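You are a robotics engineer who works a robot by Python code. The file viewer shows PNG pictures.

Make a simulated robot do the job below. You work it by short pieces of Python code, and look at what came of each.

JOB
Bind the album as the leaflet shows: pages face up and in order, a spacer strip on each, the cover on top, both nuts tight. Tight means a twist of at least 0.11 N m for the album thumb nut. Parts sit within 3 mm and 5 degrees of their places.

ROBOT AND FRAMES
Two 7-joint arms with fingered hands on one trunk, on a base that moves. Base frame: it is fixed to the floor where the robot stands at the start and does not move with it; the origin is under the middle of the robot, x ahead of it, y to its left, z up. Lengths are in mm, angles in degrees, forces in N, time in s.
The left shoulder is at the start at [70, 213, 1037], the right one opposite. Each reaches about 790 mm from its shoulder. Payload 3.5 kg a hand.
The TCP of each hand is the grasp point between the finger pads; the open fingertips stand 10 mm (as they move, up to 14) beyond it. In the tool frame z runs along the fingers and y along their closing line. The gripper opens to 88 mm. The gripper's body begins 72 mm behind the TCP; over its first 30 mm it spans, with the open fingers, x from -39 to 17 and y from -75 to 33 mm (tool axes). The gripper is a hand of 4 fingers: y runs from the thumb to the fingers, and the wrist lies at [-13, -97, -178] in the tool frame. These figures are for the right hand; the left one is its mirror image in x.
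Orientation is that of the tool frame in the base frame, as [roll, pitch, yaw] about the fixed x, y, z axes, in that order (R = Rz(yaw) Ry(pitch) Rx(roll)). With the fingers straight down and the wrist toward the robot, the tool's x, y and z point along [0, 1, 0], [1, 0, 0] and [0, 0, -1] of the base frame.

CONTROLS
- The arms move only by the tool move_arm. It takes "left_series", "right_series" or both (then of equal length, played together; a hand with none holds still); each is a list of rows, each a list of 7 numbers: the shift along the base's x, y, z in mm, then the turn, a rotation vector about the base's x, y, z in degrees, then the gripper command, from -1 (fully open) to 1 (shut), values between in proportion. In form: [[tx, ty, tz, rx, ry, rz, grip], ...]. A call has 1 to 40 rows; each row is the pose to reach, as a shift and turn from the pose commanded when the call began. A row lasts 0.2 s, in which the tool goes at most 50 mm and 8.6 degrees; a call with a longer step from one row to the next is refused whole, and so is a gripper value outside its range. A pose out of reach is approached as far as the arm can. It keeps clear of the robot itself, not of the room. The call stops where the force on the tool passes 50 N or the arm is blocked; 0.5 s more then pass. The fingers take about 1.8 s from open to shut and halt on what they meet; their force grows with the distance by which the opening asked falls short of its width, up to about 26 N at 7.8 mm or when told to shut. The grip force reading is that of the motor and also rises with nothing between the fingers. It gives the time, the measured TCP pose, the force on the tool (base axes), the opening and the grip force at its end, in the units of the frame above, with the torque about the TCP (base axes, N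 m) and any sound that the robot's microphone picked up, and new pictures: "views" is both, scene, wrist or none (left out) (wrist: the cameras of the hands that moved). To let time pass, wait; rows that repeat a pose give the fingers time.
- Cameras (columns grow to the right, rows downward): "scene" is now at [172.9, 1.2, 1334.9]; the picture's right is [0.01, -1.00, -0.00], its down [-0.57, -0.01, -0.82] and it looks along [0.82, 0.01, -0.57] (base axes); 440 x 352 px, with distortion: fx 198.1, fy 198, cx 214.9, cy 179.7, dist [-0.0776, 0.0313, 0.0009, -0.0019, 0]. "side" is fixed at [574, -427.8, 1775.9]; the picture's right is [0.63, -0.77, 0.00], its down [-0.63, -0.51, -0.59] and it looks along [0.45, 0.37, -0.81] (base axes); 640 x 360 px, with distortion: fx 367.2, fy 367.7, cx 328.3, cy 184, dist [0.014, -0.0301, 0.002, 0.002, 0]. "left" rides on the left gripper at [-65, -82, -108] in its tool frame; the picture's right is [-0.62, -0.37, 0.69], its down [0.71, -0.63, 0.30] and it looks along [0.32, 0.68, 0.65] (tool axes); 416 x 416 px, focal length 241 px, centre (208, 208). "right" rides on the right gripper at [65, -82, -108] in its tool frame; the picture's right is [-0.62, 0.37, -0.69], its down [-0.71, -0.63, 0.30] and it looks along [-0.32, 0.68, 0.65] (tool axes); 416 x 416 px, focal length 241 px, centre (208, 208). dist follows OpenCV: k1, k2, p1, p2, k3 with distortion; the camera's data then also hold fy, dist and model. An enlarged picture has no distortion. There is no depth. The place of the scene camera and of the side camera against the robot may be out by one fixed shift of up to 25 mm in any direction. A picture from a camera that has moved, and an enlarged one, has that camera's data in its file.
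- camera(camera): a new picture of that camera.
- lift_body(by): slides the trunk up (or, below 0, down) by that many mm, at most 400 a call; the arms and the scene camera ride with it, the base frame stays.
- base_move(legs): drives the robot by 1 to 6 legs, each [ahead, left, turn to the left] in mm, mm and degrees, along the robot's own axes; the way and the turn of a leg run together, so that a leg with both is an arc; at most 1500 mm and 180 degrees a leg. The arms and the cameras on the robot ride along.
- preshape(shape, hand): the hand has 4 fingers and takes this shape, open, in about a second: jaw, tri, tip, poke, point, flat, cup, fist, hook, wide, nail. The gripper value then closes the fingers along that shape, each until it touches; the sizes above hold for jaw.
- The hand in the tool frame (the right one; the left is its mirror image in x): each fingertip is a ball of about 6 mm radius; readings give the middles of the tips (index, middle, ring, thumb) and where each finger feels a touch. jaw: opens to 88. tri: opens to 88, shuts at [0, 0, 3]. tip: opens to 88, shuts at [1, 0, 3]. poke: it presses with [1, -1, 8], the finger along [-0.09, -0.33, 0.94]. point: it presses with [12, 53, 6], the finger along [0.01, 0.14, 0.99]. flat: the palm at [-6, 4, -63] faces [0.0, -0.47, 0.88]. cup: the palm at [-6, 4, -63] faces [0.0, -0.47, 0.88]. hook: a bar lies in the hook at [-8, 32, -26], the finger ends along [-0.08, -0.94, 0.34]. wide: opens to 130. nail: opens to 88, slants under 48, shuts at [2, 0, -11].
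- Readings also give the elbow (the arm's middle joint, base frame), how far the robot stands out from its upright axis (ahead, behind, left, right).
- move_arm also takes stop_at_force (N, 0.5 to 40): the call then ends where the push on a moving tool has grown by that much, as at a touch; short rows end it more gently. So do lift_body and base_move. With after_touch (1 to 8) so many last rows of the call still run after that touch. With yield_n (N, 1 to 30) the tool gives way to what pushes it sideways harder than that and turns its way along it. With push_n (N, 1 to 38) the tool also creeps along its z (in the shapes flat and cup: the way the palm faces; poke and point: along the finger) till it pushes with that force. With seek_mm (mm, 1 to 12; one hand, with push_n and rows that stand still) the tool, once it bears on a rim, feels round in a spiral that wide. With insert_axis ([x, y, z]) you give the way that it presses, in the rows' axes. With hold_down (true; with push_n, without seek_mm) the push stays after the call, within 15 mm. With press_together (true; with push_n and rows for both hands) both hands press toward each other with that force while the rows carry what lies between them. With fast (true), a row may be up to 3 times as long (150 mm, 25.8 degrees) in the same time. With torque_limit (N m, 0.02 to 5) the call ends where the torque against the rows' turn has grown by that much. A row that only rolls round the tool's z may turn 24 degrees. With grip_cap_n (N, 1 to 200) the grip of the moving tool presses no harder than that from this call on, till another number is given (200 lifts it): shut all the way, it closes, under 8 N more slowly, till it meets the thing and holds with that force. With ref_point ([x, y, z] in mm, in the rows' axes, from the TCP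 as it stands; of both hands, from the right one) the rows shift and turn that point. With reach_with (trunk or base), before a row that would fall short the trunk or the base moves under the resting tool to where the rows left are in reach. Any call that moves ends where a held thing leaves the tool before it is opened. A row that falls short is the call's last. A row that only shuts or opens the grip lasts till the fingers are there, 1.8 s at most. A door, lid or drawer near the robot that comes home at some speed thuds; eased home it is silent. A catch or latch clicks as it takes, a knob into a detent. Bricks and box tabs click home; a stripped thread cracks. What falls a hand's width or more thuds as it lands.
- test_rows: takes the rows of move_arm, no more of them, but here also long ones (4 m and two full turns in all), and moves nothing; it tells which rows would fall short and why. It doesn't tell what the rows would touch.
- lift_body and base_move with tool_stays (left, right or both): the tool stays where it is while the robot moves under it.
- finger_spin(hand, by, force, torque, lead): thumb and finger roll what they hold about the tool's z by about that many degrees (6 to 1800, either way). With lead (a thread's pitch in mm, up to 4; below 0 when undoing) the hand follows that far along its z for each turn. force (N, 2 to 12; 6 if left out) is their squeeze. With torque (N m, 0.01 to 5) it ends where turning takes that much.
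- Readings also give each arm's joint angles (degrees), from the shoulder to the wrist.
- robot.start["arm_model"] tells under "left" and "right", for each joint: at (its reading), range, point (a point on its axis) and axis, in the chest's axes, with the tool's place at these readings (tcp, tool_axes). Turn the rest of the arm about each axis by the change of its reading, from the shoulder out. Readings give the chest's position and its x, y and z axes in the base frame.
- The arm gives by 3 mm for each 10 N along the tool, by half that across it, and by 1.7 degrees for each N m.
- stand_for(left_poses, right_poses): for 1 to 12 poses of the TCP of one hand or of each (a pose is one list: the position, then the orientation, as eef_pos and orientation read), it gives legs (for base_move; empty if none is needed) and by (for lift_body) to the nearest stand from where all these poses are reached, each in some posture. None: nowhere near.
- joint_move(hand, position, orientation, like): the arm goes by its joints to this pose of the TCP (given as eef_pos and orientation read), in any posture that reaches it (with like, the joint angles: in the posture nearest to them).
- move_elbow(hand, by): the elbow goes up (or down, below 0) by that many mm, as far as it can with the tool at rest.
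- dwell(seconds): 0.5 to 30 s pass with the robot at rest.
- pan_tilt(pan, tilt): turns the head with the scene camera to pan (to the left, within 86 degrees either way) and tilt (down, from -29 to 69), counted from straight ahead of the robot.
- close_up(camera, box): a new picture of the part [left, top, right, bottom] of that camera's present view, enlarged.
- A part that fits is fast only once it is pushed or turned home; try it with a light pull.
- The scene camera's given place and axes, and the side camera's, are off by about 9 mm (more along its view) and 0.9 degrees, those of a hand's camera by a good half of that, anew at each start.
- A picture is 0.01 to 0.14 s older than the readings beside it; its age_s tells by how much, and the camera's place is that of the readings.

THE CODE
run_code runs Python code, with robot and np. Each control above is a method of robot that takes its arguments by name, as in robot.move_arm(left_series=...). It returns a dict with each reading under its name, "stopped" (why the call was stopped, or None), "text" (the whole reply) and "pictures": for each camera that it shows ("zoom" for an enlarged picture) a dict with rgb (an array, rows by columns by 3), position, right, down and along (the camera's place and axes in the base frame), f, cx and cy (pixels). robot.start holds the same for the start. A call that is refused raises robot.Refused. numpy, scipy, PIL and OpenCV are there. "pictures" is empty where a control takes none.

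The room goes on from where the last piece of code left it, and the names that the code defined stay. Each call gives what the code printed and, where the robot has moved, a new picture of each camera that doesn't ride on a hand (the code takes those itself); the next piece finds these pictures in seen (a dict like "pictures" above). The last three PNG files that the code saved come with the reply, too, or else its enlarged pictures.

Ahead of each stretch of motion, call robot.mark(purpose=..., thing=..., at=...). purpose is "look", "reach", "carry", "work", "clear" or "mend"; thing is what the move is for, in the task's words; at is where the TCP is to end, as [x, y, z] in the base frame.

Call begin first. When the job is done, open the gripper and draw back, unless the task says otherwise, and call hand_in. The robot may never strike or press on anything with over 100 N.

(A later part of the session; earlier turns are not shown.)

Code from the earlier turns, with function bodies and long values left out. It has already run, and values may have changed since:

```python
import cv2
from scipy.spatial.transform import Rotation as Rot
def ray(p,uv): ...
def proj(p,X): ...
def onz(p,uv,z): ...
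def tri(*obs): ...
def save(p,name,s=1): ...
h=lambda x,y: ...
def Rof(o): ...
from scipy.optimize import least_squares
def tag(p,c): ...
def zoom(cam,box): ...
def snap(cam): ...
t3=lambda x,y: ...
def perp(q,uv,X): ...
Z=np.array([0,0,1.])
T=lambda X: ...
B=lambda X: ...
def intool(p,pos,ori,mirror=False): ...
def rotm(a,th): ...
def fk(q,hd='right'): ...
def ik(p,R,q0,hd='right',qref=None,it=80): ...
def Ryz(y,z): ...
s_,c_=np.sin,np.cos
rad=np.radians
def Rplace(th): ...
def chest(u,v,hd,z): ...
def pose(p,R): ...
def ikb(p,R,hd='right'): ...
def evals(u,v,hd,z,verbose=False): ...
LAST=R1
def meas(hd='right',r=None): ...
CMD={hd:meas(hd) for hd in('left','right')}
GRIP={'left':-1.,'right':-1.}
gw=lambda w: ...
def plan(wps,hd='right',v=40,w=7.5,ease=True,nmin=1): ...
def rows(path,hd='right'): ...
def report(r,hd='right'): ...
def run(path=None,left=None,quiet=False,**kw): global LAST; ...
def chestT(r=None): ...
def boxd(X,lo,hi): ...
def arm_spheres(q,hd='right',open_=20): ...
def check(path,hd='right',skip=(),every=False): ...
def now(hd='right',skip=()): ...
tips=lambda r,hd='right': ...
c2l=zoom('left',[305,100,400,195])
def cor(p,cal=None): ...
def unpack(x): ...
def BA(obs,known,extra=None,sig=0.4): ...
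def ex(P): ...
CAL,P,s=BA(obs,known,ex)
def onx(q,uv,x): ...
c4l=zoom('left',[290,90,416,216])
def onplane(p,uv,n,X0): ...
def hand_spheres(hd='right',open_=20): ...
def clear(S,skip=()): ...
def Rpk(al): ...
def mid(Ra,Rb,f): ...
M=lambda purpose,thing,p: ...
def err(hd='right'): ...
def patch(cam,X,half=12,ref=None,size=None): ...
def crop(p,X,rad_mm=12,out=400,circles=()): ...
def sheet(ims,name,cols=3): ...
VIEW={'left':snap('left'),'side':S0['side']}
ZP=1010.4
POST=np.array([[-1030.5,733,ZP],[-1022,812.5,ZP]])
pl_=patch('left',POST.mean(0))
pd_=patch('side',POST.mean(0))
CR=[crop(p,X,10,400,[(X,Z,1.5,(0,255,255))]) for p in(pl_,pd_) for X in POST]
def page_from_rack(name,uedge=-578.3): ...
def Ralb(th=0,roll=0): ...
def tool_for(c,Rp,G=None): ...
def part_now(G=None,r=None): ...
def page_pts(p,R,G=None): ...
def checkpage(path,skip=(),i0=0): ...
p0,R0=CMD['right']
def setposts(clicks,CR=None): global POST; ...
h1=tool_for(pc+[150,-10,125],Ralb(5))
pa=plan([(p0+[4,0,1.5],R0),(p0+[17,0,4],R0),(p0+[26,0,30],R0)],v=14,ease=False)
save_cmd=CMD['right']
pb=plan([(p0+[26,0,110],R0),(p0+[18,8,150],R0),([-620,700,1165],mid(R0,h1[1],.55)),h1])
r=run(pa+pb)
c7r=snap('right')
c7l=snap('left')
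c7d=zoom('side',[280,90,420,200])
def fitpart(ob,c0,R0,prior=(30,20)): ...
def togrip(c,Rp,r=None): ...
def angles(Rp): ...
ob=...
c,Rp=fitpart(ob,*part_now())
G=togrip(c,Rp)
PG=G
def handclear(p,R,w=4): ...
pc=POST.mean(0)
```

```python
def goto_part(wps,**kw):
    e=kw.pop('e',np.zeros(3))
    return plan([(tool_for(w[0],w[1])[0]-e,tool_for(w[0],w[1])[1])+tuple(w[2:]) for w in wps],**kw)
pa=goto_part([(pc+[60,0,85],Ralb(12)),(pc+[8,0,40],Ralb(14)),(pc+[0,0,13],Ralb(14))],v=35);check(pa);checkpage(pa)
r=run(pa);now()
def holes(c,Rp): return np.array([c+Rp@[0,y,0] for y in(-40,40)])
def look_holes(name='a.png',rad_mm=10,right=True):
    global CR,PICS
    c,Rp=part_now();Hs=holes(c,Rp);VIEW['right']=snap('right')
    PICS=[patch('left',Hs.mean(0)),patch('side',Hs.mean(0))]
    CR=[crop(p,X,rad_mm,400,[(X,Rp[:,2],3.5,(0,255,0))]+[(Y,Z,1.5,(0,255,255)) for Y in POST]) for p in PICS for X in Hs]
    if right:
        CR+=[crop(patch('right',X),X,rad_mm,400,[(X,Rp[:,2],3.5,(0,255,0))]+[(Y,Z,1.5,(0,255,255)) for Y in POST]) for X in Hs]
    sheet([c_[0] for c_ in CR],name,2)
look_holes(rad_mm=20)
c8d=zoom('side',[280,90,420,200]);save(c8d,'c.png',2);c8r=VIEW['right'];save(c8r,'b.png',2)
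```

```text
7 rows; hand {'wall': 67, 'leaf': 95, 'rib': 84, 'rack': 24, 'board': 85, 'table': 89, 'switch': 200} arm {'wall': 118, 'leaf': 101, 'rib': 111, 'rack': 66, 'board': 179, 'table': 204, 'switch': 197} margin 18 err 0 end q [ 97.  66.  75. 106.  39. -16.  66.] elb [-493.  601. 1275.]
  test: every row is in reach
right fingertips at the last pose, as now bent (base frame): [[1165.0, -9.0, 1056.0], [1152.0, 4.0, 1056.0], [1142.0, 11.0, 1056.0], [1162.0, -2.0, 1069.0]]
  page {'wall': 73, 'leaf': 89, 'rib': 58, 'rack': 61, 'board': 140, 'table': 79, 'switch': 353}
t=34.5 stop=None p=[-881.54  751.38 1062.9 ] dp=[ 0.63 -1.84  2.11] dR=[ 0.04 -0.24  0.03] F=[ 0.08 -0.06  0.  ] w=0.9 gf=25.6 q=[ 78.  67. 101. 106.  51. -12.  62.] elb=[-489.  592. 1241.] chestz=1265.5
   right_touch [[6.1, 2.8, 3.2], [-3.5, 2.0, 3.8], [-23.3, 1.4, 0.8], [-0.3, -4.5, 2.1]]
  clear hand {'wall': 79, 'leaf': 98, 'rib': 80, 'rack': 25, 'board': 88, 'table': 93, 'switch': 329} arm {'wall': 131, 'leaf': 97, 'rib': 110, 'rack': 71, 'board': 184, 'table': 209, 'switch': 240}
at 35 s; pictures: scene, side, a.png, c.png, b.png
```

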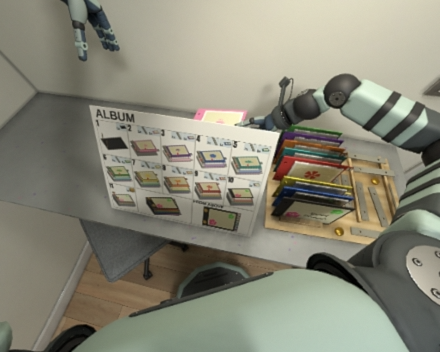

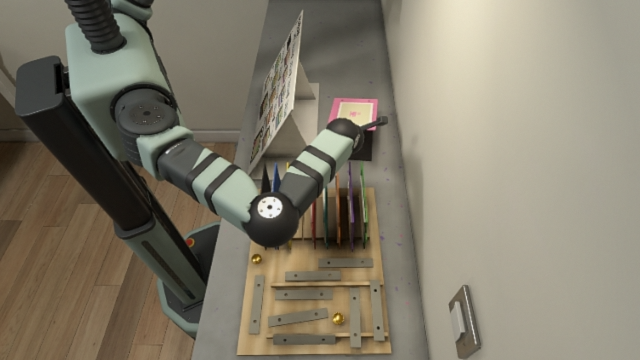

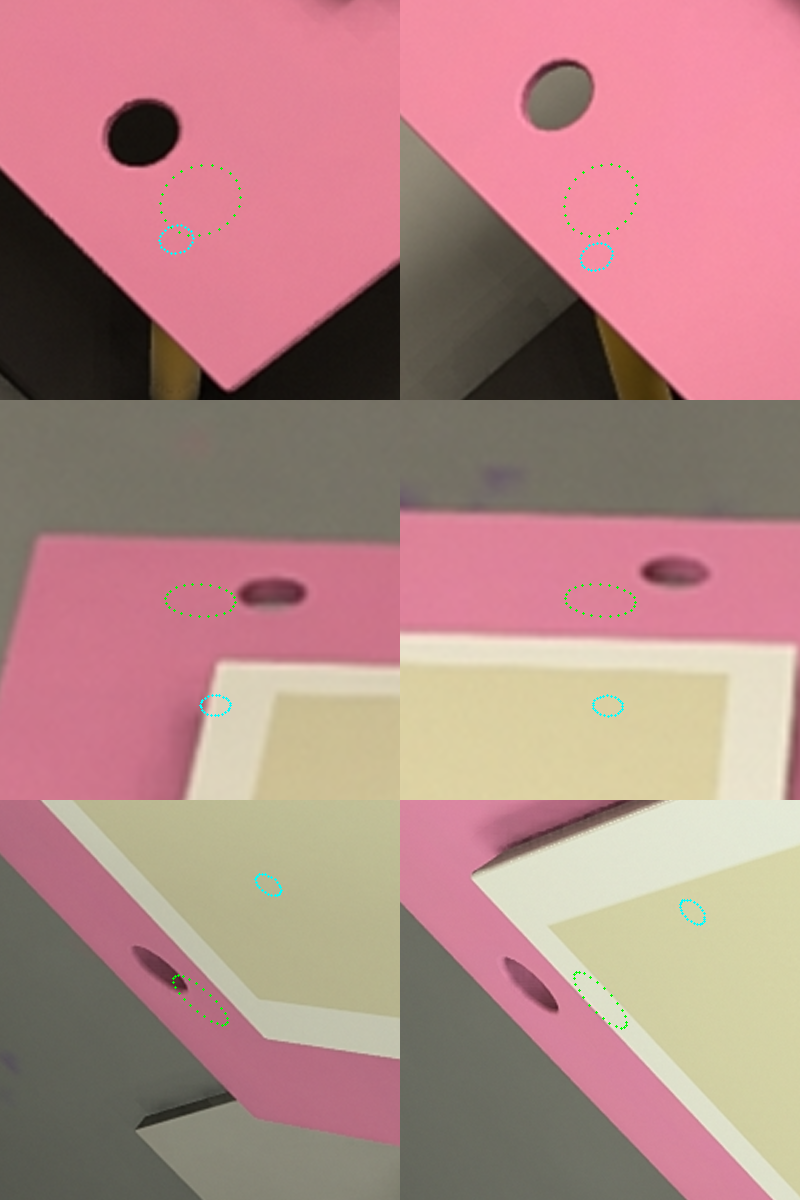

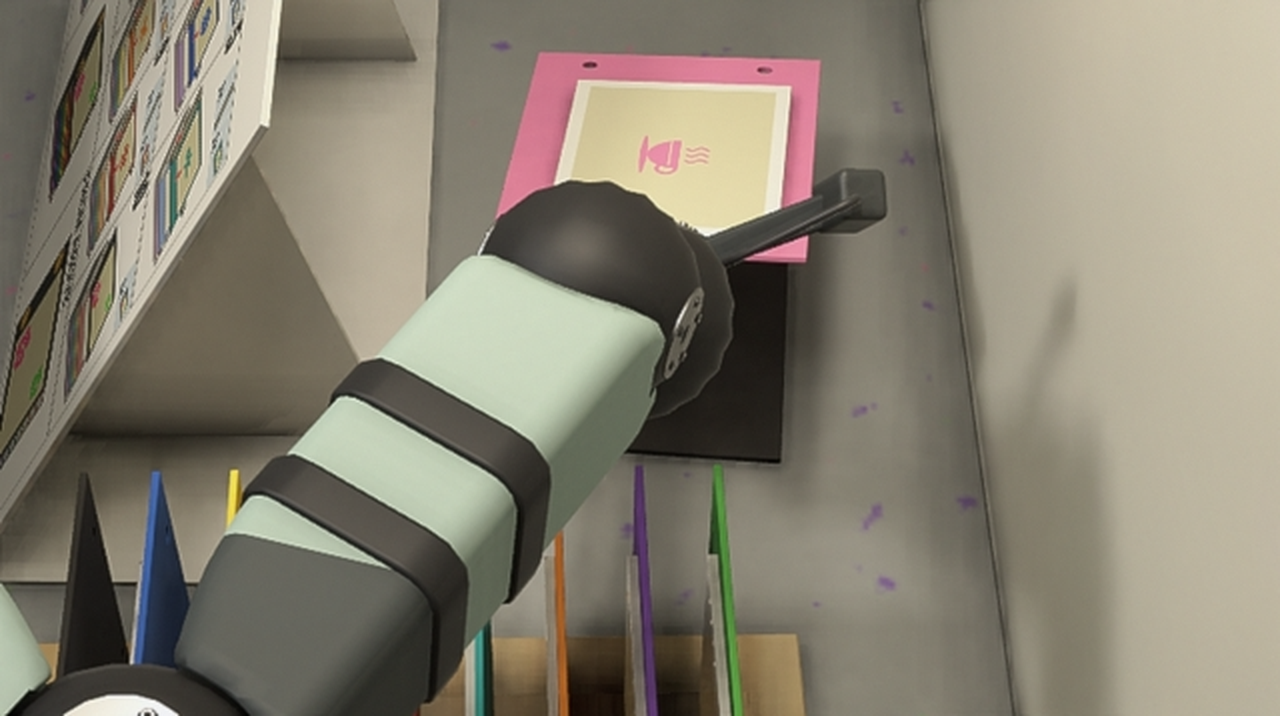

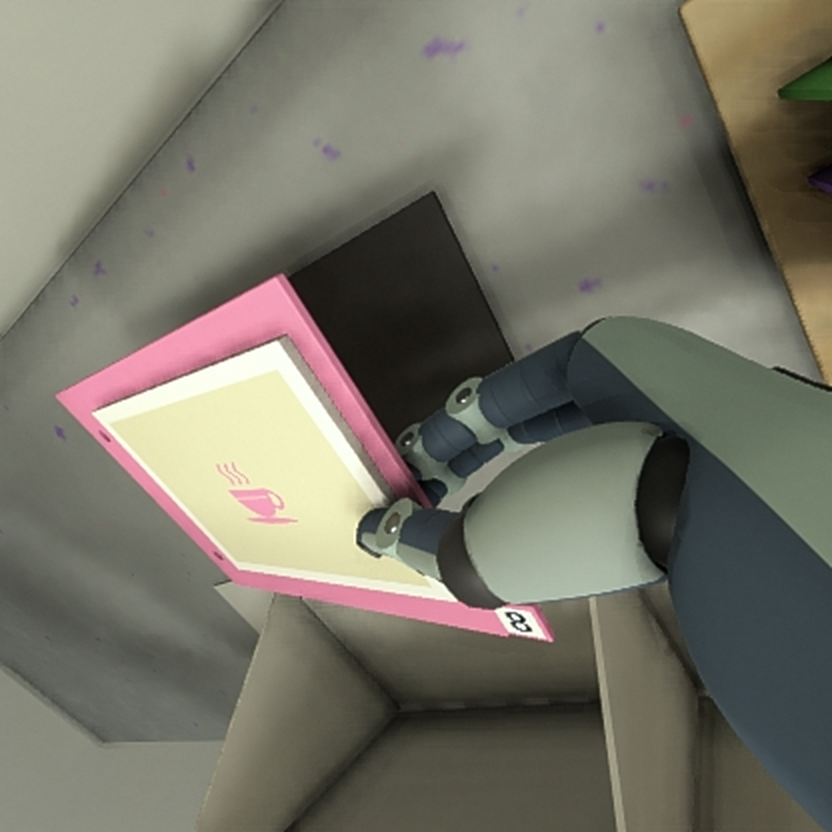

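```python
def holefit(clicks,extra=(),prior=(10,3)):
    ob=[CR[i][1](*clicks[i])+((0,(-40,40)[i%2],0),(.15,.3,.6)[i//2]) for i in range(len(clicks)) if clicks[i] is not None]+list(extra)
    c,Rp=fitpart(ob,*part_now(),prior=prior);print(' part',c,angles(Rp),'\n holes-posts',(holes(c,Rp)-POST).round(2).tolist());return c,Rp
ext=[(c8r,h(56,398),(-11,65,0),.8),(c8r,h(280,274),(159,65,0),.8),(c8r,h(234,582),(-11,-65,0),.8),(c8d,h(540,52),(-11,-65,0),.5),(c8d,h(820,60),(-11,65,0),.5),(c8d,h(806,258),(159,65,0),.5)]
c,Rp=holefit([(142,133),(157,95),(272,193),(275,172),(160,168),(131,186)],ext,(30,20))
G=togrip(c,Rp);print(G,'tcp in page',-G[1].T@G[0]);print(LAST['right_fingertips'])
for i in range(2): print(T(tri((cor(CR[i][1](0,0)[0]),CR[i][1](*[(142,133),(157,95)][i])[1]),(cor(CR[2+i][1](0,0)[0]),CR[2+i][1](*[(272,193),(275,172)][i])[1]))[0]))
```

```text
fit res [0.5 0.6 0.7 0.9 2.  2.6 3.4 1.9 0.7 0.4 1.3 0.6]
 part [-1022.84   779.02  1029.89] roll 4.1 tilt 13.1 yaw -2.8 
 holes-posts [[2.11, 5.95, 16.71], [4.71, 5.33, 22.28]]
(array([ 33.03,  11.2 , 143.53]), array([[-0.18,  0.98,  0.06],
       [-0.07,  0.05, -1.  ],
       [-0.98, -0.19,  0.06]])) tcp in page [147.58  -6.05   0.  ]
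[[6.2, 6.4, 2.7], [-5.8, 4.5, 1.8], [-22.0, 4.8, -0.1], [-0.3, -8.3, 3.3]]
[-1028.05   739.35  1027.15]
[-1017.64   818.56  1032.21]
at 35 s; pictures: none, as the robot has not moved
```

```python
def holes_tri(clicks):
    out=[]
    for i in range(2):
        a=CR[i][1](*clicks[i]);b=CR[2+i][1](*clicks[2+i]);X,e=tri((cor(a[0]),a[1]),(cor(b[0]),b[1]))
        # stay on the left camera's ray: it also measured the posts
        o,d=ray(cor(a[0]),a[1]);out.append(T(o+d*((X-o)@d))-[0,0,0])
    return np.array(out)
def page_fit(clicks,dz=.45):
    global PG
    Hs=holes_tri(clicks)
    for i in range(2):
        a=CR[i][1](*clicks[i]);Hs[i]=onplane(a[0],a[1],Z,[0,0,Hs[i,2]-dz])
    c=Hs.mean(0);ey=Hs[1]-Hs[0];d=np.linalg.norm(ey);ey/=d
    ex=meas()[0]-[0,0,.5]-c;ex-=ey*(ex@ey);ex/=np.linalg.norm(ex);Rp=np.stack([ex,ey,np.cross(ex,ey)],1)
    old=part_now();PG=togrip(c,Rp)
    print(f' d={d:.1f}',angles(Rp),'holes-posts',(Hs-POST).round(1).tolist(),'moved in grip',(c-old[0]).round(1),'tcp in page',(-PG[1].T@PG[0]).round(1));return c,Rp
def rel_to(c,Rp):
    """commanded pose that takes the part from where it is measured to c,Rp"""
    pm,Rm=meas();pc_,Rc_=CMD['right'];pt,Rt=tool_for(c,Rp);return pc_+(pt-pm),Rt@Rm.T@Rc_
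page_fit([(142,133),(157,95),(272,193),(275,172)])
pa=plan([rel_to(pc+[0,0,7],Ralb(14))],v=6,w=2,ease=False)
r=run(pa+[pa[-1]]);print(r['right_fingertips']);look_holes(right=False)
```

```text
d=80.2 roll 3.8 tilt 13.1 yaw -2.5 holes-posts [[2.3, 6.5, 16.4], [4.5, 6.2, 21.6]] moved in grip [2.6 8.3 4.5] tcp in page [147.7  -7.6   0.5]
t=36.4 stop=None p=[-886.22  752.19 1051.8 ] dp=[-1.06 -0.87  0.3 ] dR=[0.04 0.02 0.08] F=[-0.33 -0.24 -1.3 ] w=0.7 gf=25.8 q=[ 78.  64. 100. 102.  53. -17.  61.] elb=[-501.  603. 1236.] chestz=1265.5
   right_touch [[5.5, 3.1, 2.8], [-6.5, 1.6, 4.3], [-23.2, -0.1, 1.0], [-0.1, -4.9, 2.1]]
[[5.7, 6.0, 2.5], [-6.9, 5.4, 2.2], [-22.5, 3.8, 1.3], [-0.3, -8.3, 3.3]]
at 36 s; pictures: scene, side, a.png
```

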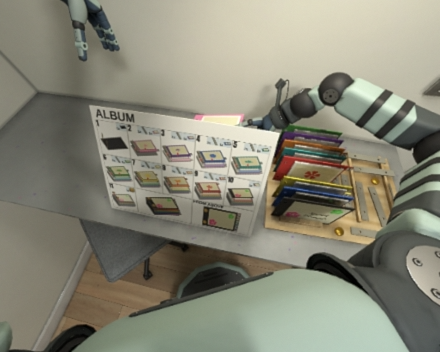

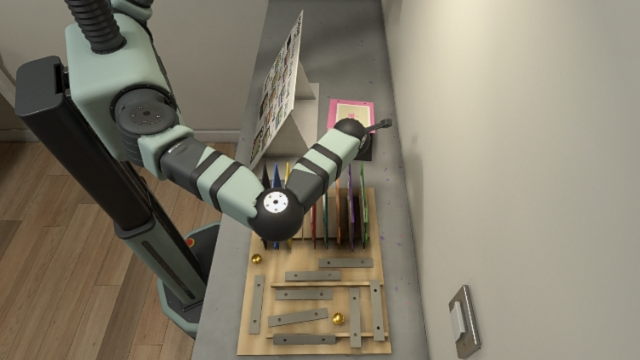

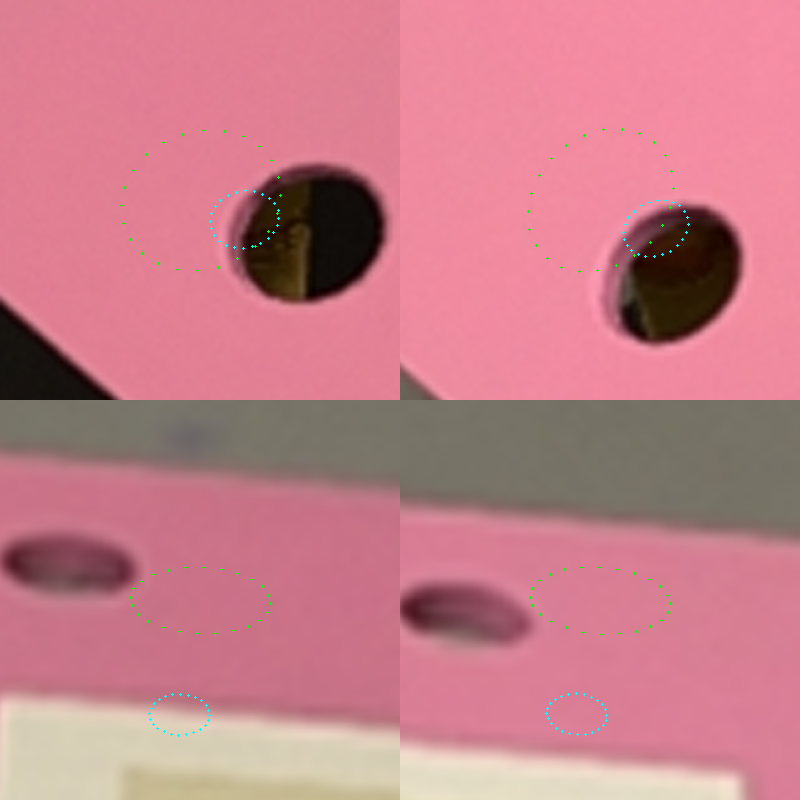

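```python
page_fit([(307,234),(272,275),(69,165),(66,213)])
ims=[];X0=holes(*part_now())
for k in range(4):
    rr=robot.dwell(seconds=0.5) if k else LAST
    p=patch('left',X0.mean(0));ims+=[crop(p,X,10,300,[(X,part_now()[1][:,2],3.5,(0,255,0))])[0] for X in X0]
    print(rr['time'],rr['right_fingertips'],rr['right_touch'],rr['right_gripper_width'],meas('right',rr)[0])
sheet(ims,'a.png',2)
```

```text
d=80.3 roll -3.0 tilt 13.4 yaw 1.8 holes-posts [[-0.9, -4.4, 8.7], [-2.5, -4.2, 4.6]] moved in grip [ 0.1 -5.2  0.9] tcp in page [146.7  -7.    0.5]
36.4 [[5.7, 6.0, 2.5], [-6.9, 5.4, 2.2], [-22.5, 3.8, 1.3], [-0.3, -8.3, 3.3]] [[5.5, 3.1, 2.8], [-6.5, 1.6, 4.3], [-23.2, -0.1, 1.0], [-0.1, -4.9, 2.1]] 0.7 [-886.22  752.19 1051.8 ]
36.9 [[5.7, 6.0, 2.5], [-9.6, 5.3, 1.8], [-22.5, 3.8, 1.3], [-0.3, -8.3, 3.3]] [[4.4, 3.1, 2.8], [-8.8, 2.4, 3.0], [-23.0, -0.1, 0.9], [0.3, -4.8, 2.1]] 0.4 [-884.23  751.29 1053.4 ]
37.4 [[5.7, 6.0, 2.5], [-6.7, 5.2, 2.8], [-22.5, 3.8, 1.3], [-0.3, -8.3, 3.3]] [[4.5, 2.5, 2.9], [-6.4, 1.9, 3.4], [-21.6, 0.7, 1.8], [-0.4, -5.3, 2.2]] 0.9 [-884.16  751.23 1053.3 ]
37.9 [[5.7, 6.0, 2.5], [-7.7, 4.2, 2.9], [-22.5, 3.8, 1.3], [-0.3, -8.3, 3.3]] [[5.3, 2.8, 3.4], [-7.4, 1.9, 2.2], [-22.8, 0.2, 1.8], [0.1, -5.3, 1.9]] 0.6 [-884.17  751.37 1053.4 ]
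at 38 s; pictures: scene, side, a.png
```

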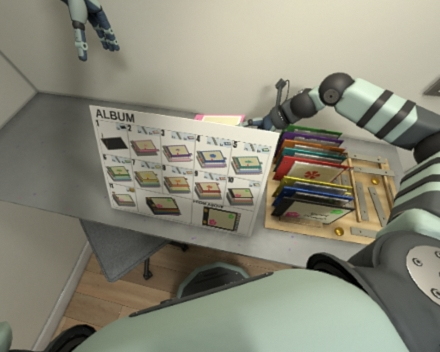

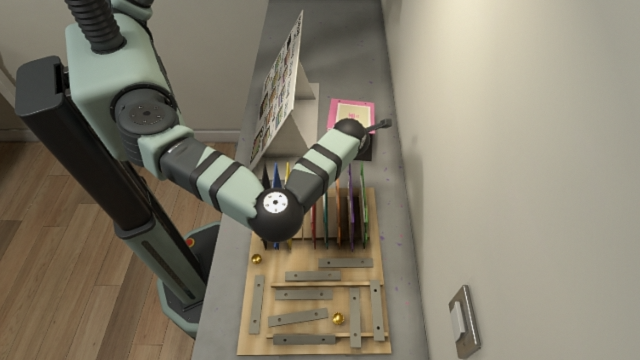

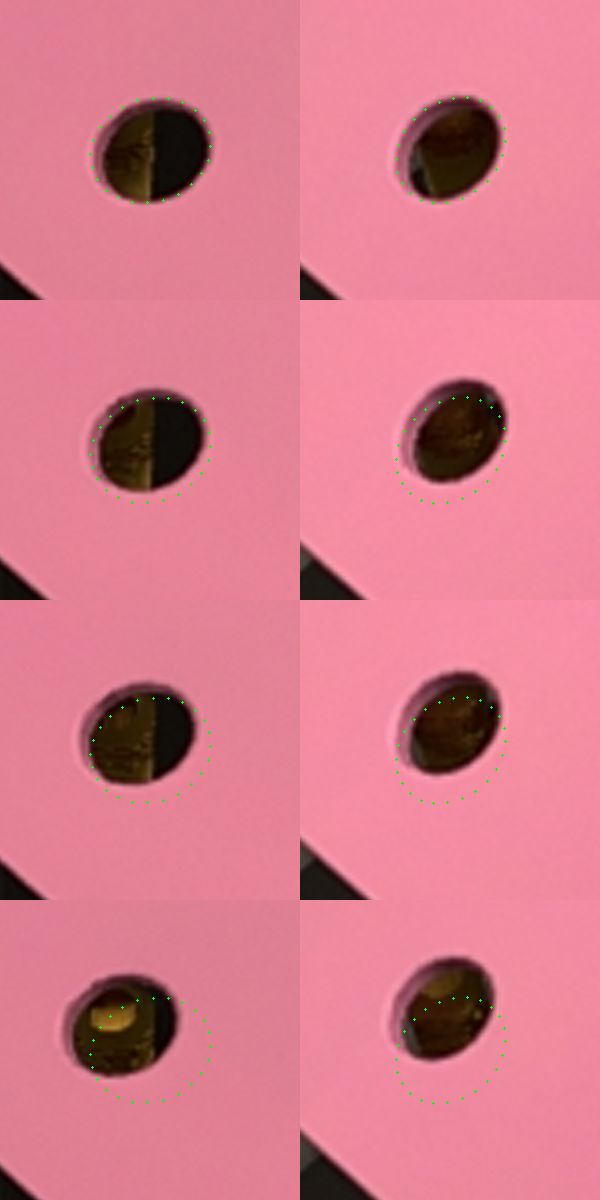

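```python
LAST=rr
def findhole(p,X,n,rad_mm=12,out=400,thr=22,r0=3.42):
    im,back=crop(p,X,rad_mm,out);q=cor(p)
    n=np.array(n,float);a=np.cross(n,[.3,.9,.1]);a/=np.linalg.norm(a);b=np.cross(n,a)
    dist=(B(X)-q['position'])@q['along'];s=out/(2*rad_mm*q['f']/dist)
    uv=proj(q,[B(X),B(X+a),B(X+b)]);J=np.stack([uv[1]-uv[0],uv[2]-uv[0]],1)*s
    k=int(np.linalg.norm(J,2)*5)+1;yy,xx=np.mgrid[-k:k+1,-k:k+1];rr_=np.linalg.norm(np.einsum('ij,jkl->ikl',np.linalg.inv(J),np.stack([xx,yy])),axis=0)
    I=cv2.GaussianBlur(im.astype(np.float32),(0,0),1.5)
    Ko=((rr_>r0+.25)&(rr_<r0+1.1)).astype(np.float32);Ko/=Ko.sum();Kd=(rr_<r0-.2).astype(np.float32);Kd/=Kd.sum()
    mo=cv2.filter2D(I,-1,Ko);vo=np.sqrt(np.maximum(0,(cv2.filter2D(I*I,-1,Ko)-mo*mo).sum(2)))
    mi=cv2.filter2D(I,-1,Kd);vi=np.sqrt(np.maximum(0,(cv2.filter2D(I*I,-1,Kd)-2*mi*mo+mo*mo).sum(2)))
    sc=vi/(vo+4);y,x=np.unravel_index(sc.argmax(),sc.shape)
    col=mo[y,x];D=np.minimum(1,np.linalg.norm(I-col,axis=2)/min(thr,max(6,vi[y,x]*.4)))
    Ki=((rr_>r0-.5)&(rr_<r0)).astype(np.float32);Ki/=Ki.sum();K2=((rr_>r0)&(rr_<r0+.5)).astype(np.float32);K2/=K2.sum()
    s2=cv2.filter2D(D,-1,Ki-K2);m=np.zeros_like(s2);m[max(0,y-25):y+26,max(0,x-25):x+26]=1;s2=cv2.GaussianBlur(s2,(0,0),1.5)*m
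    y,x=np.unravel_index(s2.argmax(),s2.shape)
    for t in np.linspace(0,2*np.pi,30,endpoint=False):
        d=J@[r0*c_(t),r0*s_(t)];cv2.circle(im,(int(round(x+d[0])),int(round(y+d[1]))),1,(0,255,0),-1)
    for Y in POST:
        for t in np.linspace(0,2*np.pi,20,endpoint=False):
            d=(proj(q,B(Y+1.5*np.array([c_(t),s_(t),0])))[0]-uv[0])*s+out/2;cv2.circle(im,(int(round(d[0])),int(round(d[1]))),1,(0,255,255),-1)
    return (im,back),(float(x),float(y)),round(float(sc.max()),1)
def auto_holes(name='a.png',rad_mm=14,cams=('left','side')):
    global CR,PICS
    c,Rp=part_now();Hs=holes(c,Rp);PICS=[patch(cm,Hs.mean(0)) for cm in cams]
    o=[findhole(p,X,Rp[:,2],rad_mm) for p in PICS for X in Hs];CR=[x[0] for x in o]
    sheet([c_[0] for c_ in CR],name,2);print(' scores',[x[2] for x in o]);return [x[1] for x in o]
cl=auto_holes();page_fit(cl)
```

```text
scores [27.1, 28.3, 8.4, 8.7]
 d=80.1 roll -3.6 tilt 13.4 yaw 0.8 holes-posts [[-0.9, -2.0, 10.2], [-0.8, -2.2, 5.3]] moved in grip [-1.2  3.  -0.5] tcp in page [148.4  -7.2   0.5]
at 38 s; pictures: a.png
```

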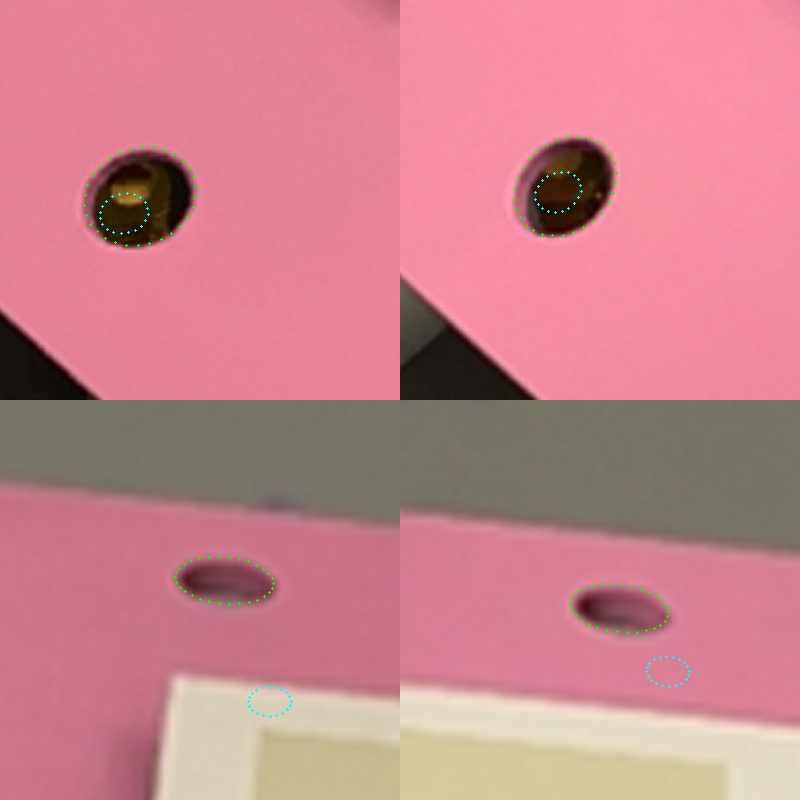

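```python
def spotcen(p,X,kind,rad_mm=14):
    im,back=crop(p,X,rad_mm,200);I=cv2.GaussianBlur(im.astype(np.float32),(0,0),2)
    D=(I[...,0]-I[...,1]) if kind=='pink' else (I[...,2]-I[...,1]);D=D/ I[...,1];D=D-np.median(D)
    w=np.clip(D-D.max()*.4,0,None);n,lab=cv2.connectedComponents((w>0).astype(np.uint8));w=w*(lab==lab.flat[D.argmax()])
    yy,xx=np.mgrid[:200,:200];return back((w*xx).sum()/w.sum(),(w*yy).sum()/w.sum())[1],D.max()
for nm,p in[('c2l',c2l),('c4l',c4l),('VIEWleft',VIEW['left']),('c7l',c7l),('now',patch('left',T(P['spot1'])))]:
    uv,m=spotcen(p,T(P['spot1']),'pink');print(nm,onplane(p,uv,Z,[0,0,939]),round(m,2),T(p['position']),p['along']*100)
    if p['rgb'].shape[0]==416 and p['f']<300: print('   spot4',onplane(p,spotcen(p,T(P['spot4']),'purple')[0],Z,[0,0,939]))
p=patch('left',T(P['spot4']));print('now spot4',onplane(p,spotcen(p,T(P['spot4']),'purple')[0],Z,[0,0,939]))
print(T(pl_['position']),pl_['along']*100)
```

```text
c2l [nan nan nan] nan [-1124.51   648.36  1421.2 ] [ 48.33 -18.77 -85.51]
c4l [-1080.31   778.18   939.  ] 0.93 [-1124.6    648.56  1420.9 ] [ 48.32 -18.76 -85.51]
VIEWleft [-1080.39   779.26   939.  ] 0.41 [-1123.8    648.41  1420.8 ] [ 48.36 -18.72 -85.5 ]
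   spot4 [-1144.43   699.83   939.  ]
c7l [-1078.8    779.65   939.  ] 0.43 [-1122.52   648.38  1422.1 ] [ 48.37 -18.87 -85.46]
   spot4 [-1143.04   700.18   939.  ]
now [-1078.52   779.49   939.  ] 0.94 [-1123.48   648.8   1422.8 ] [ 48.27 -19.   -85.5 ]
now spot4 [-1142.96   699.85   939.  ]
[-1123.8    648.41  1420.8 ] [ 48.36 -18.72 -85.5 ]
at 38 s; pictures: 112_zoom.png, 113_zoom.png
```

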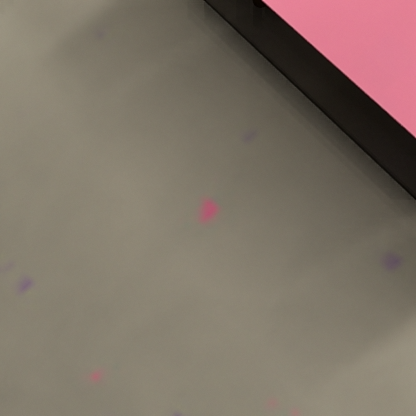

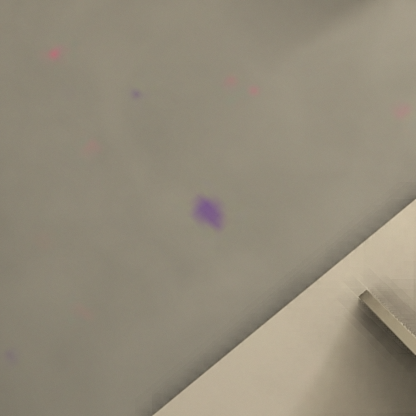

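```python
SP=[(np.array([-1080.2,778.2,939.]),'pink'),(np.array([-1144.4,698.7,939.]),'purple')]
_cor=cor
def cor(p,cal=None):
    q=_cor(p,cal)
    if p.get('fix') is not None:
        for k in('right','down','along'): q[k]=p['fix']@q[k]
    return q
def leftfix(pics=None):
    rv=[]
    for i,(X,kind) in enumerate(SP):
        p=pics or patch('left',X);p=dict(p);p['fix']=None
        uv,m=spotcen(p,X,kind,8)
        if not m>.2: continue
        o,d=ray(cor(p),uv);w=B(X)-o;w/=np.linalg.norm(w);rv.append(np.cross(d,w))
    if len(rv)==2 and np.linalg.norm(rv[0]-rv[1])>.003: print(' spots disagree',np.degrees(rv));rv=rv[1:]
    return Rot.from_rotvec(np.mean(rv,0)).as_matrix()
pl_['fix']=leftfix(VIEW['left'])
CR=[crop(p,X,10,400) for p in(pl_,pd_) for X in np.array([[-1030.5,733,ZP],[-1022,812.5,ZP]])]
_f=pl_['fix'];pl_['fix']=None;CR=[crop(p,X,10,400) for p in(pl_,pd_) for X in np.array([[-1030.5,733,ZP],[-1022,812.5,ZP]])];pl_['fix']=_f
setposts([(194,191),(186,195),(205,193),(205,192)])
def auto_holes(name='a.png',rad_mm=14,cams=('left','side')):
    global CR,PICS
    c,Rp=part_now();Hs=holes(c,Rp);PICS=[patch(cm,Hs.mean(0)) for cm in cams]
    if cams[0]=='left': PICS[0]['fix']=leftfix()
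    o=[findhole(p,X,Rp[:,2],rad_mm) for p in PICS for X in Hs];CR=[x[0] for x in o]
    sheet([c_[0] for c_ in CR],name,2);print(' scores',[x[2] for x in o]);return [x[1] for x in o]
cl=auto_holes();page_fit(cl)
```

```text
[-1030.26   732.59  1010.4 ] [-1030.4    732.87  1010.85] [0.4, 0.4]
[-1022.16   812.19  1010.4 ] [-1022.23   812.46  1010.57] [0.3, 0.3]
[[-1030.26   732.59  1010.4 ]
 [-1022.16   812.19  1010.4 ]] 80.01289402710368
 scores [26.0, 26.7, 7.9, 8.2]
 d=80.3 roll -3.8 tilt 13.8 yaw 0.8 holes-posts [[-2.0, -1.9, 9.0], [-1.9, -1.8, 3.9]] moved in grip [-1.1 -0.7 -1.3] tcp in page [149.6  -6.6   0.5]
at 38 s; pictures: a.png
```

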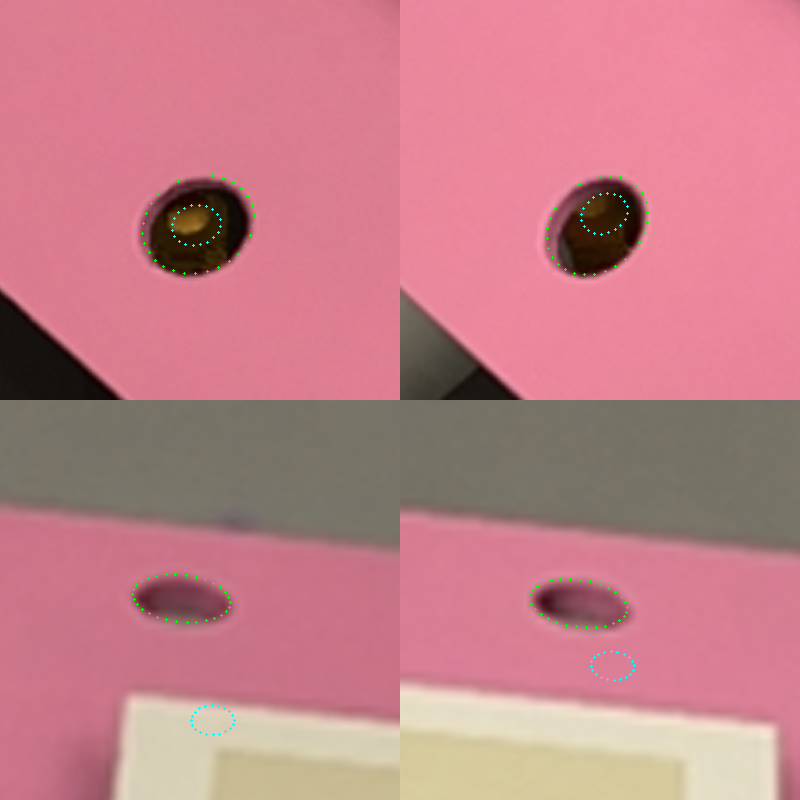

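```python
pc=POST.mean(0);off=Ralb()@[-.36,0,0]
w1=rel_to(pc+off+[0,0,6.5],Ralb(14,-2));w2=rel_to(pc+off+[0,0,3],Ralb(14,-2));w3=rel_to(pc+off+[0,0,-1],Ralb(14,-2));w4=rel_to(pc+off+[0,0,-5],Ralb(14.5,-2))
r=run([w+(1.0,) for w in(w1,w1,w2,w3,w4)]);now()
cl=auto_holes();print(r['right_fingertips'])
```

```text
t=39.4 stop=None p=[-885.14  751.93 1043.6 ] dp=[-0.84 -0.95  1.94] dR=[-0.02  0.11 -0.05] F=[ 0.11 -0.49  0.  ] w=0.6 gf=26.2 q=[ 78.  65.  99. 102.  52. -14.  60.] elb=[-500.  600. 1240.] chestz=1265.5
   right_touch [[4.0, 2.9, 2.8], [-8.4, 1.5, 1.8], [-22.7, 0.4, 1.2], [-1.2, -4.5, 2.4]]
  clear hand {'wall': 72, 'leaf': 107, 'rib': 76, 'rack': 13, 'board': 75, 'table': 75, 'switch': 330} arm {'wall': 122, 'leaf': 103, 'rib': 109, 'rack': 55, 'board': 168, 'table': 193, 'switch': 238}
 scores [15.8, 23.7, 5.1, 4.9]
[[3.9, 6.2, 2.7], [-9.1, 4.2, 2.0], [-23.6, 3.5, 0.4], [-0.4, -8.0, 2.0]]
at 39 s; pictures: scene, side, a.png
```

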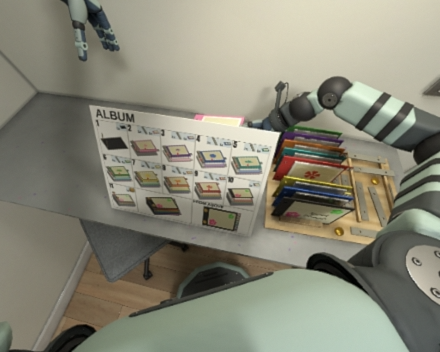

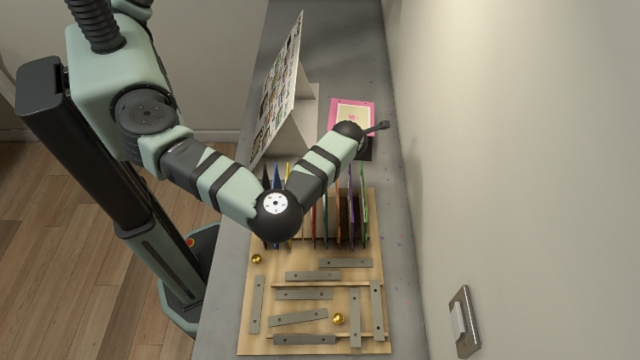

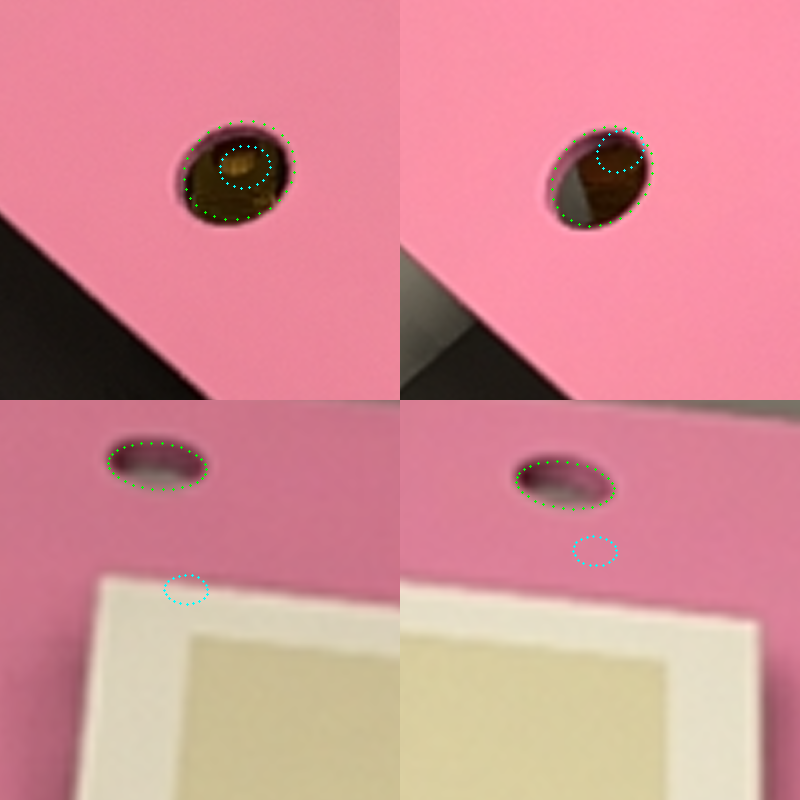

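```python
PGfree=PG;page_fit(cl)
a=zoom('left',[290,110,390,210]);save(a,'b.png',2)
```

```text
d=80.2 roll -4.0 tilt 10.3 yaw 1.0 holes-posts [[-2.4, -1.7, 8.6], [-2.8, -1.6, 3.2]] moved in grip [-0.4 -2.7 10.7] tcp in page [147.3  -6.7   0.5]
at 39 s; pictures: b.png
```

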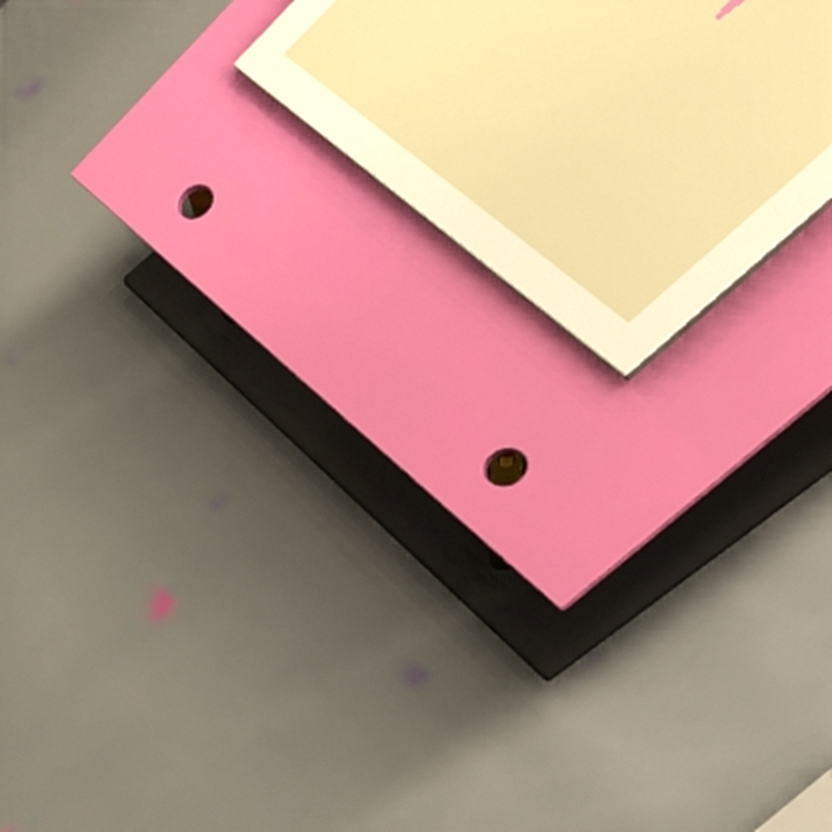

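```python
def nudge(d,dR=None,n=1,hold=0,g=None,**kw):
    p,R=CMD['right'];g=GRIP['right'] if g is None else g
    pa=[(p+np.array(d,float)*k/n,R if dR is None else Rot.from_rotvec(rad(np.array(dR))*k/n).as_matrix()@R,g) for k in range(1,n+1)]
    return run(pa+[pa[-1]]*hold,**kw)
r=nudge([2.2,3,1.5],n=2,hold=1)
cl=auto_holes();page_fit(cl)
```

```text
t=40.2 stop=None p=[-881.94  753.54 1043.2 ] dp=[ 0.16 -2.34  0.04] dR=[-0.12  0.1   0.15] F=[ 0.59 -0.23 -0.3 ] w=0.6 gf=26.1 q=[ 78.  65.  99. 102.  52. -15.  60.] elb=[-500.  602. 1237.] chestz=1265.5
   right_touch [[5.8, 3.2, 3.0], [-7.9, 3.5, 1.8], [-22.8, 0.4, 1.2], [-1.2, -4.3, 2.8]]
 scores [25.2, 27.5, 8.0, 8.7]
 d=80.5 roll -4.6 tilt 9.8 yaw 2.1 holes-posts [[-0.6, -1.8, 9.6], [-2.3, -1.3, 3.2]] moved in grip [-2. -1.  1.] tcp in page [148.9  -7.8   0.5]
at 40 s; pictures: scene, side, a.png
```

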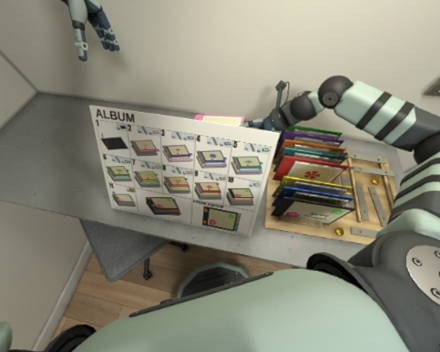

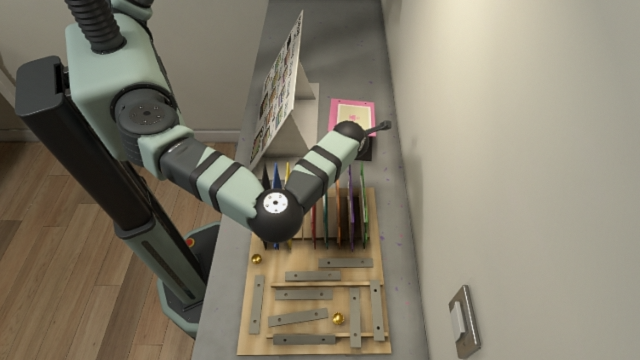

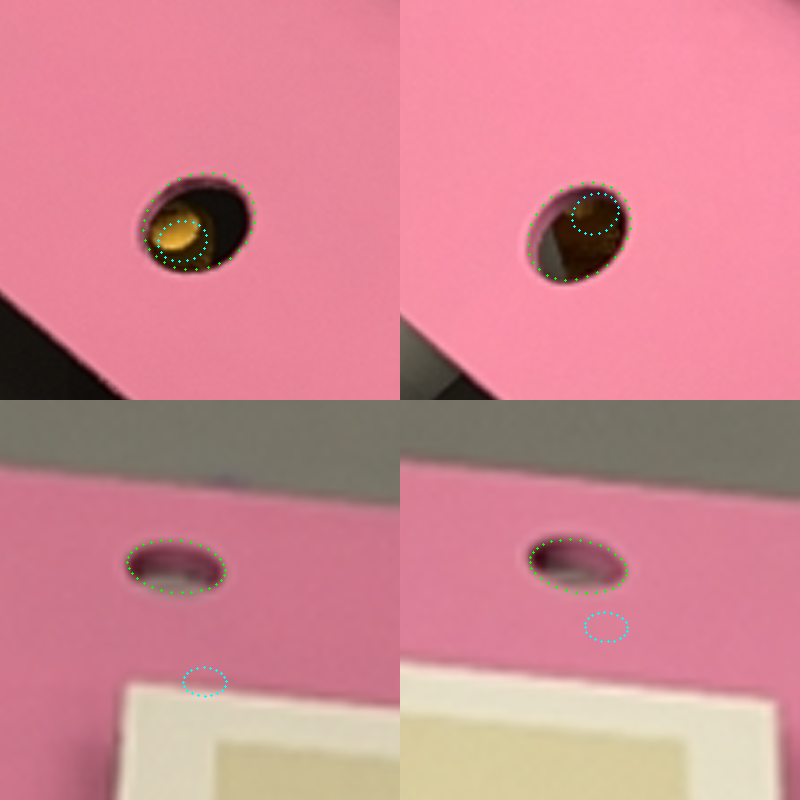

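```python
w=rel_to(pc+off+[0,0,5],Ralb(10.5,-1));w=(w[0],rotm(Z,rad(-1))@w[1]);print(w[0]-CMD['right'][0])
pa=plan([w],v=2.5,w=1.6,ease=False)
r=run(pa+[pa[-1]])
cl=auto_holes();page_fit(cl)
```

```text
[ 0.13 -3.64 -0.05]
t=41.1 stop=None p=[-883.41  751.64 1044.2 ] dp=[-1.44 -0.59  1.09] dR=[-0.3   0.15 -0.01] F=[ 0.48  0.25 -1.5 ] w=0.7 gf=25.9 q=[ 78.  66.  99. 107.  50.  -9.  63.] elb=[-493.  599. 1239.] chestz=1265.5
   right_touch [[5.5, 3.9, 3.2], [-8.4, 2.0, 2.6], [-22.8, -1.5, 1.6], [-0.6, -4.4, 2.1]]
 scores [10.9, 6.3, 3.6, 2.1]
 d=79.9 roll -1.4 tilt 14.4 yaw -1.5 holes-posts [[0.9, 2.4, -2.5], [3.4, 1.9, -4.5]] moved in grip [ 3.7 -2.5 -9.6] tcp in page [147.2  -4.9   0.5]
at 41 s; pictures: scene, side, a.png
```

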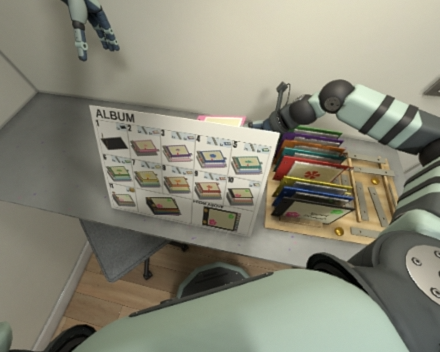

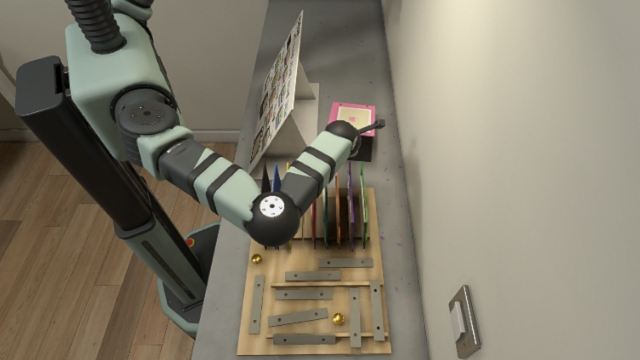

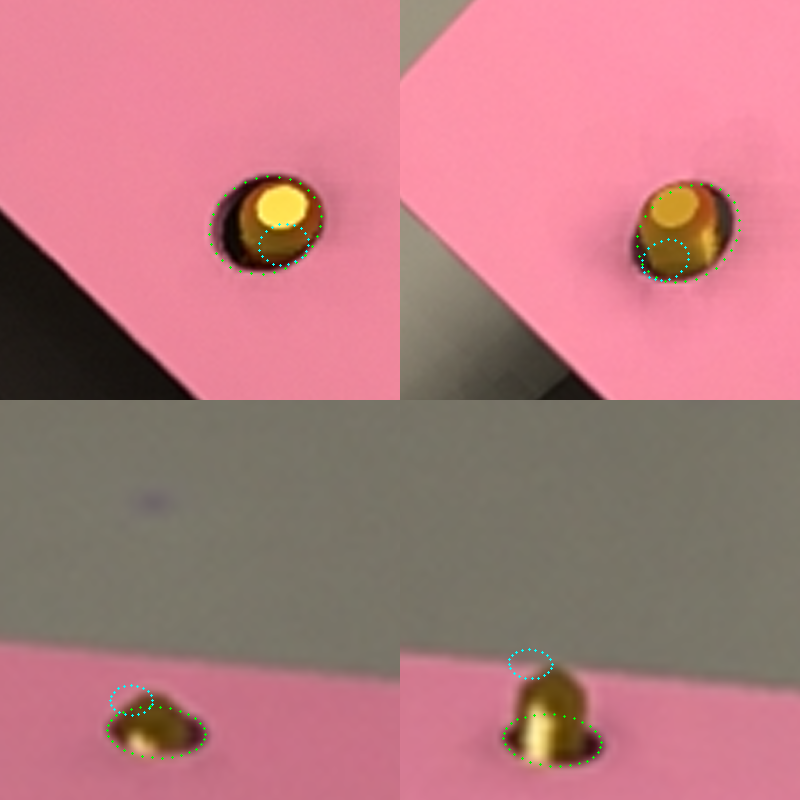

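```python
POST=np.array([onplane(*CR[i][1](*uv),Z,[0,0,ZP]) for i,uv in enumerate([(282,205),(274,205)])]);print(POST);pc=POST.mean(0)
def at(z,th,roll=0): return rel_to(np.r_[pc[:2],z]+off,Ralb(th,roll))
pa=plan([at(998,17),at(985,20),at(970,21.5)],v=12,w=2.5);check(pa)
r=run(pa);now()
a=zoom('left',[290,110,390,210]);save(a,'b.png',2);a=zoom('side',[300,85,407,165]);save(a,'c.png',2);save(snap('right'),'a.png',2)
```

```text
[[-1028.24   734.63  1010.4 ]
 [-1018.9    814.55  1010.4 ]]
5 rows; hand {'wall': 79, 'leaf': 90, 'rib': 77, 'rack': 14, 'board': 66, 'table': 57, 'switch': 338} arm {'wall': 131, 'leaf': 84, 'rib': 92, 'rack': 53, 'board': 166, 'table': 191, 'switch': 236} margin 34 err 0 end q [ 94.  60.  77. 104.  47.  -9.  65.] elb [-520.  617. 1270.]
  test: every row is in reach
right fingertips at the last pose, as now bent (base frame): [[1168.0, -6.0, 1018.0], [1158.0, 3.0, 1018.0], [1147.0, 14.0, 1019.0], [1166.0, 0.0, 1030.0]]
t=42.5 stop=None p=[-888.06  752.96 1023.6 ] dp=[-0.86 -1.56  0.29] dR=[-0.19  0.07  0.15] F=[-0.51  0.95 -0.6 ] w=0.5 gf=25.9 q=[ 78.  61. 100. 103.  58.  -4.  61.] elb=[-517.  611. 1235.] chestz=1266.5
   right_touch [[6.0, 2.9, 3.3], [-7.0, 3.0, 2.5], [-23.4, -0.1, 0.4], [-1.5, -5.2, 1.1]]
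  clear hand {'wall': 81, 'leaf': 88, 'rib': 75, 'rack': 17, 'board': 67, 'table': 58, 'switch': 356} arm {'wall': 133, 'leaf': 83, 'rib': 90, 'rack': 54, 'board': 167, 'table': 192, 'switch': 237}
at 43 s; pictures: scene, side, b.png, c.png, a.png
```

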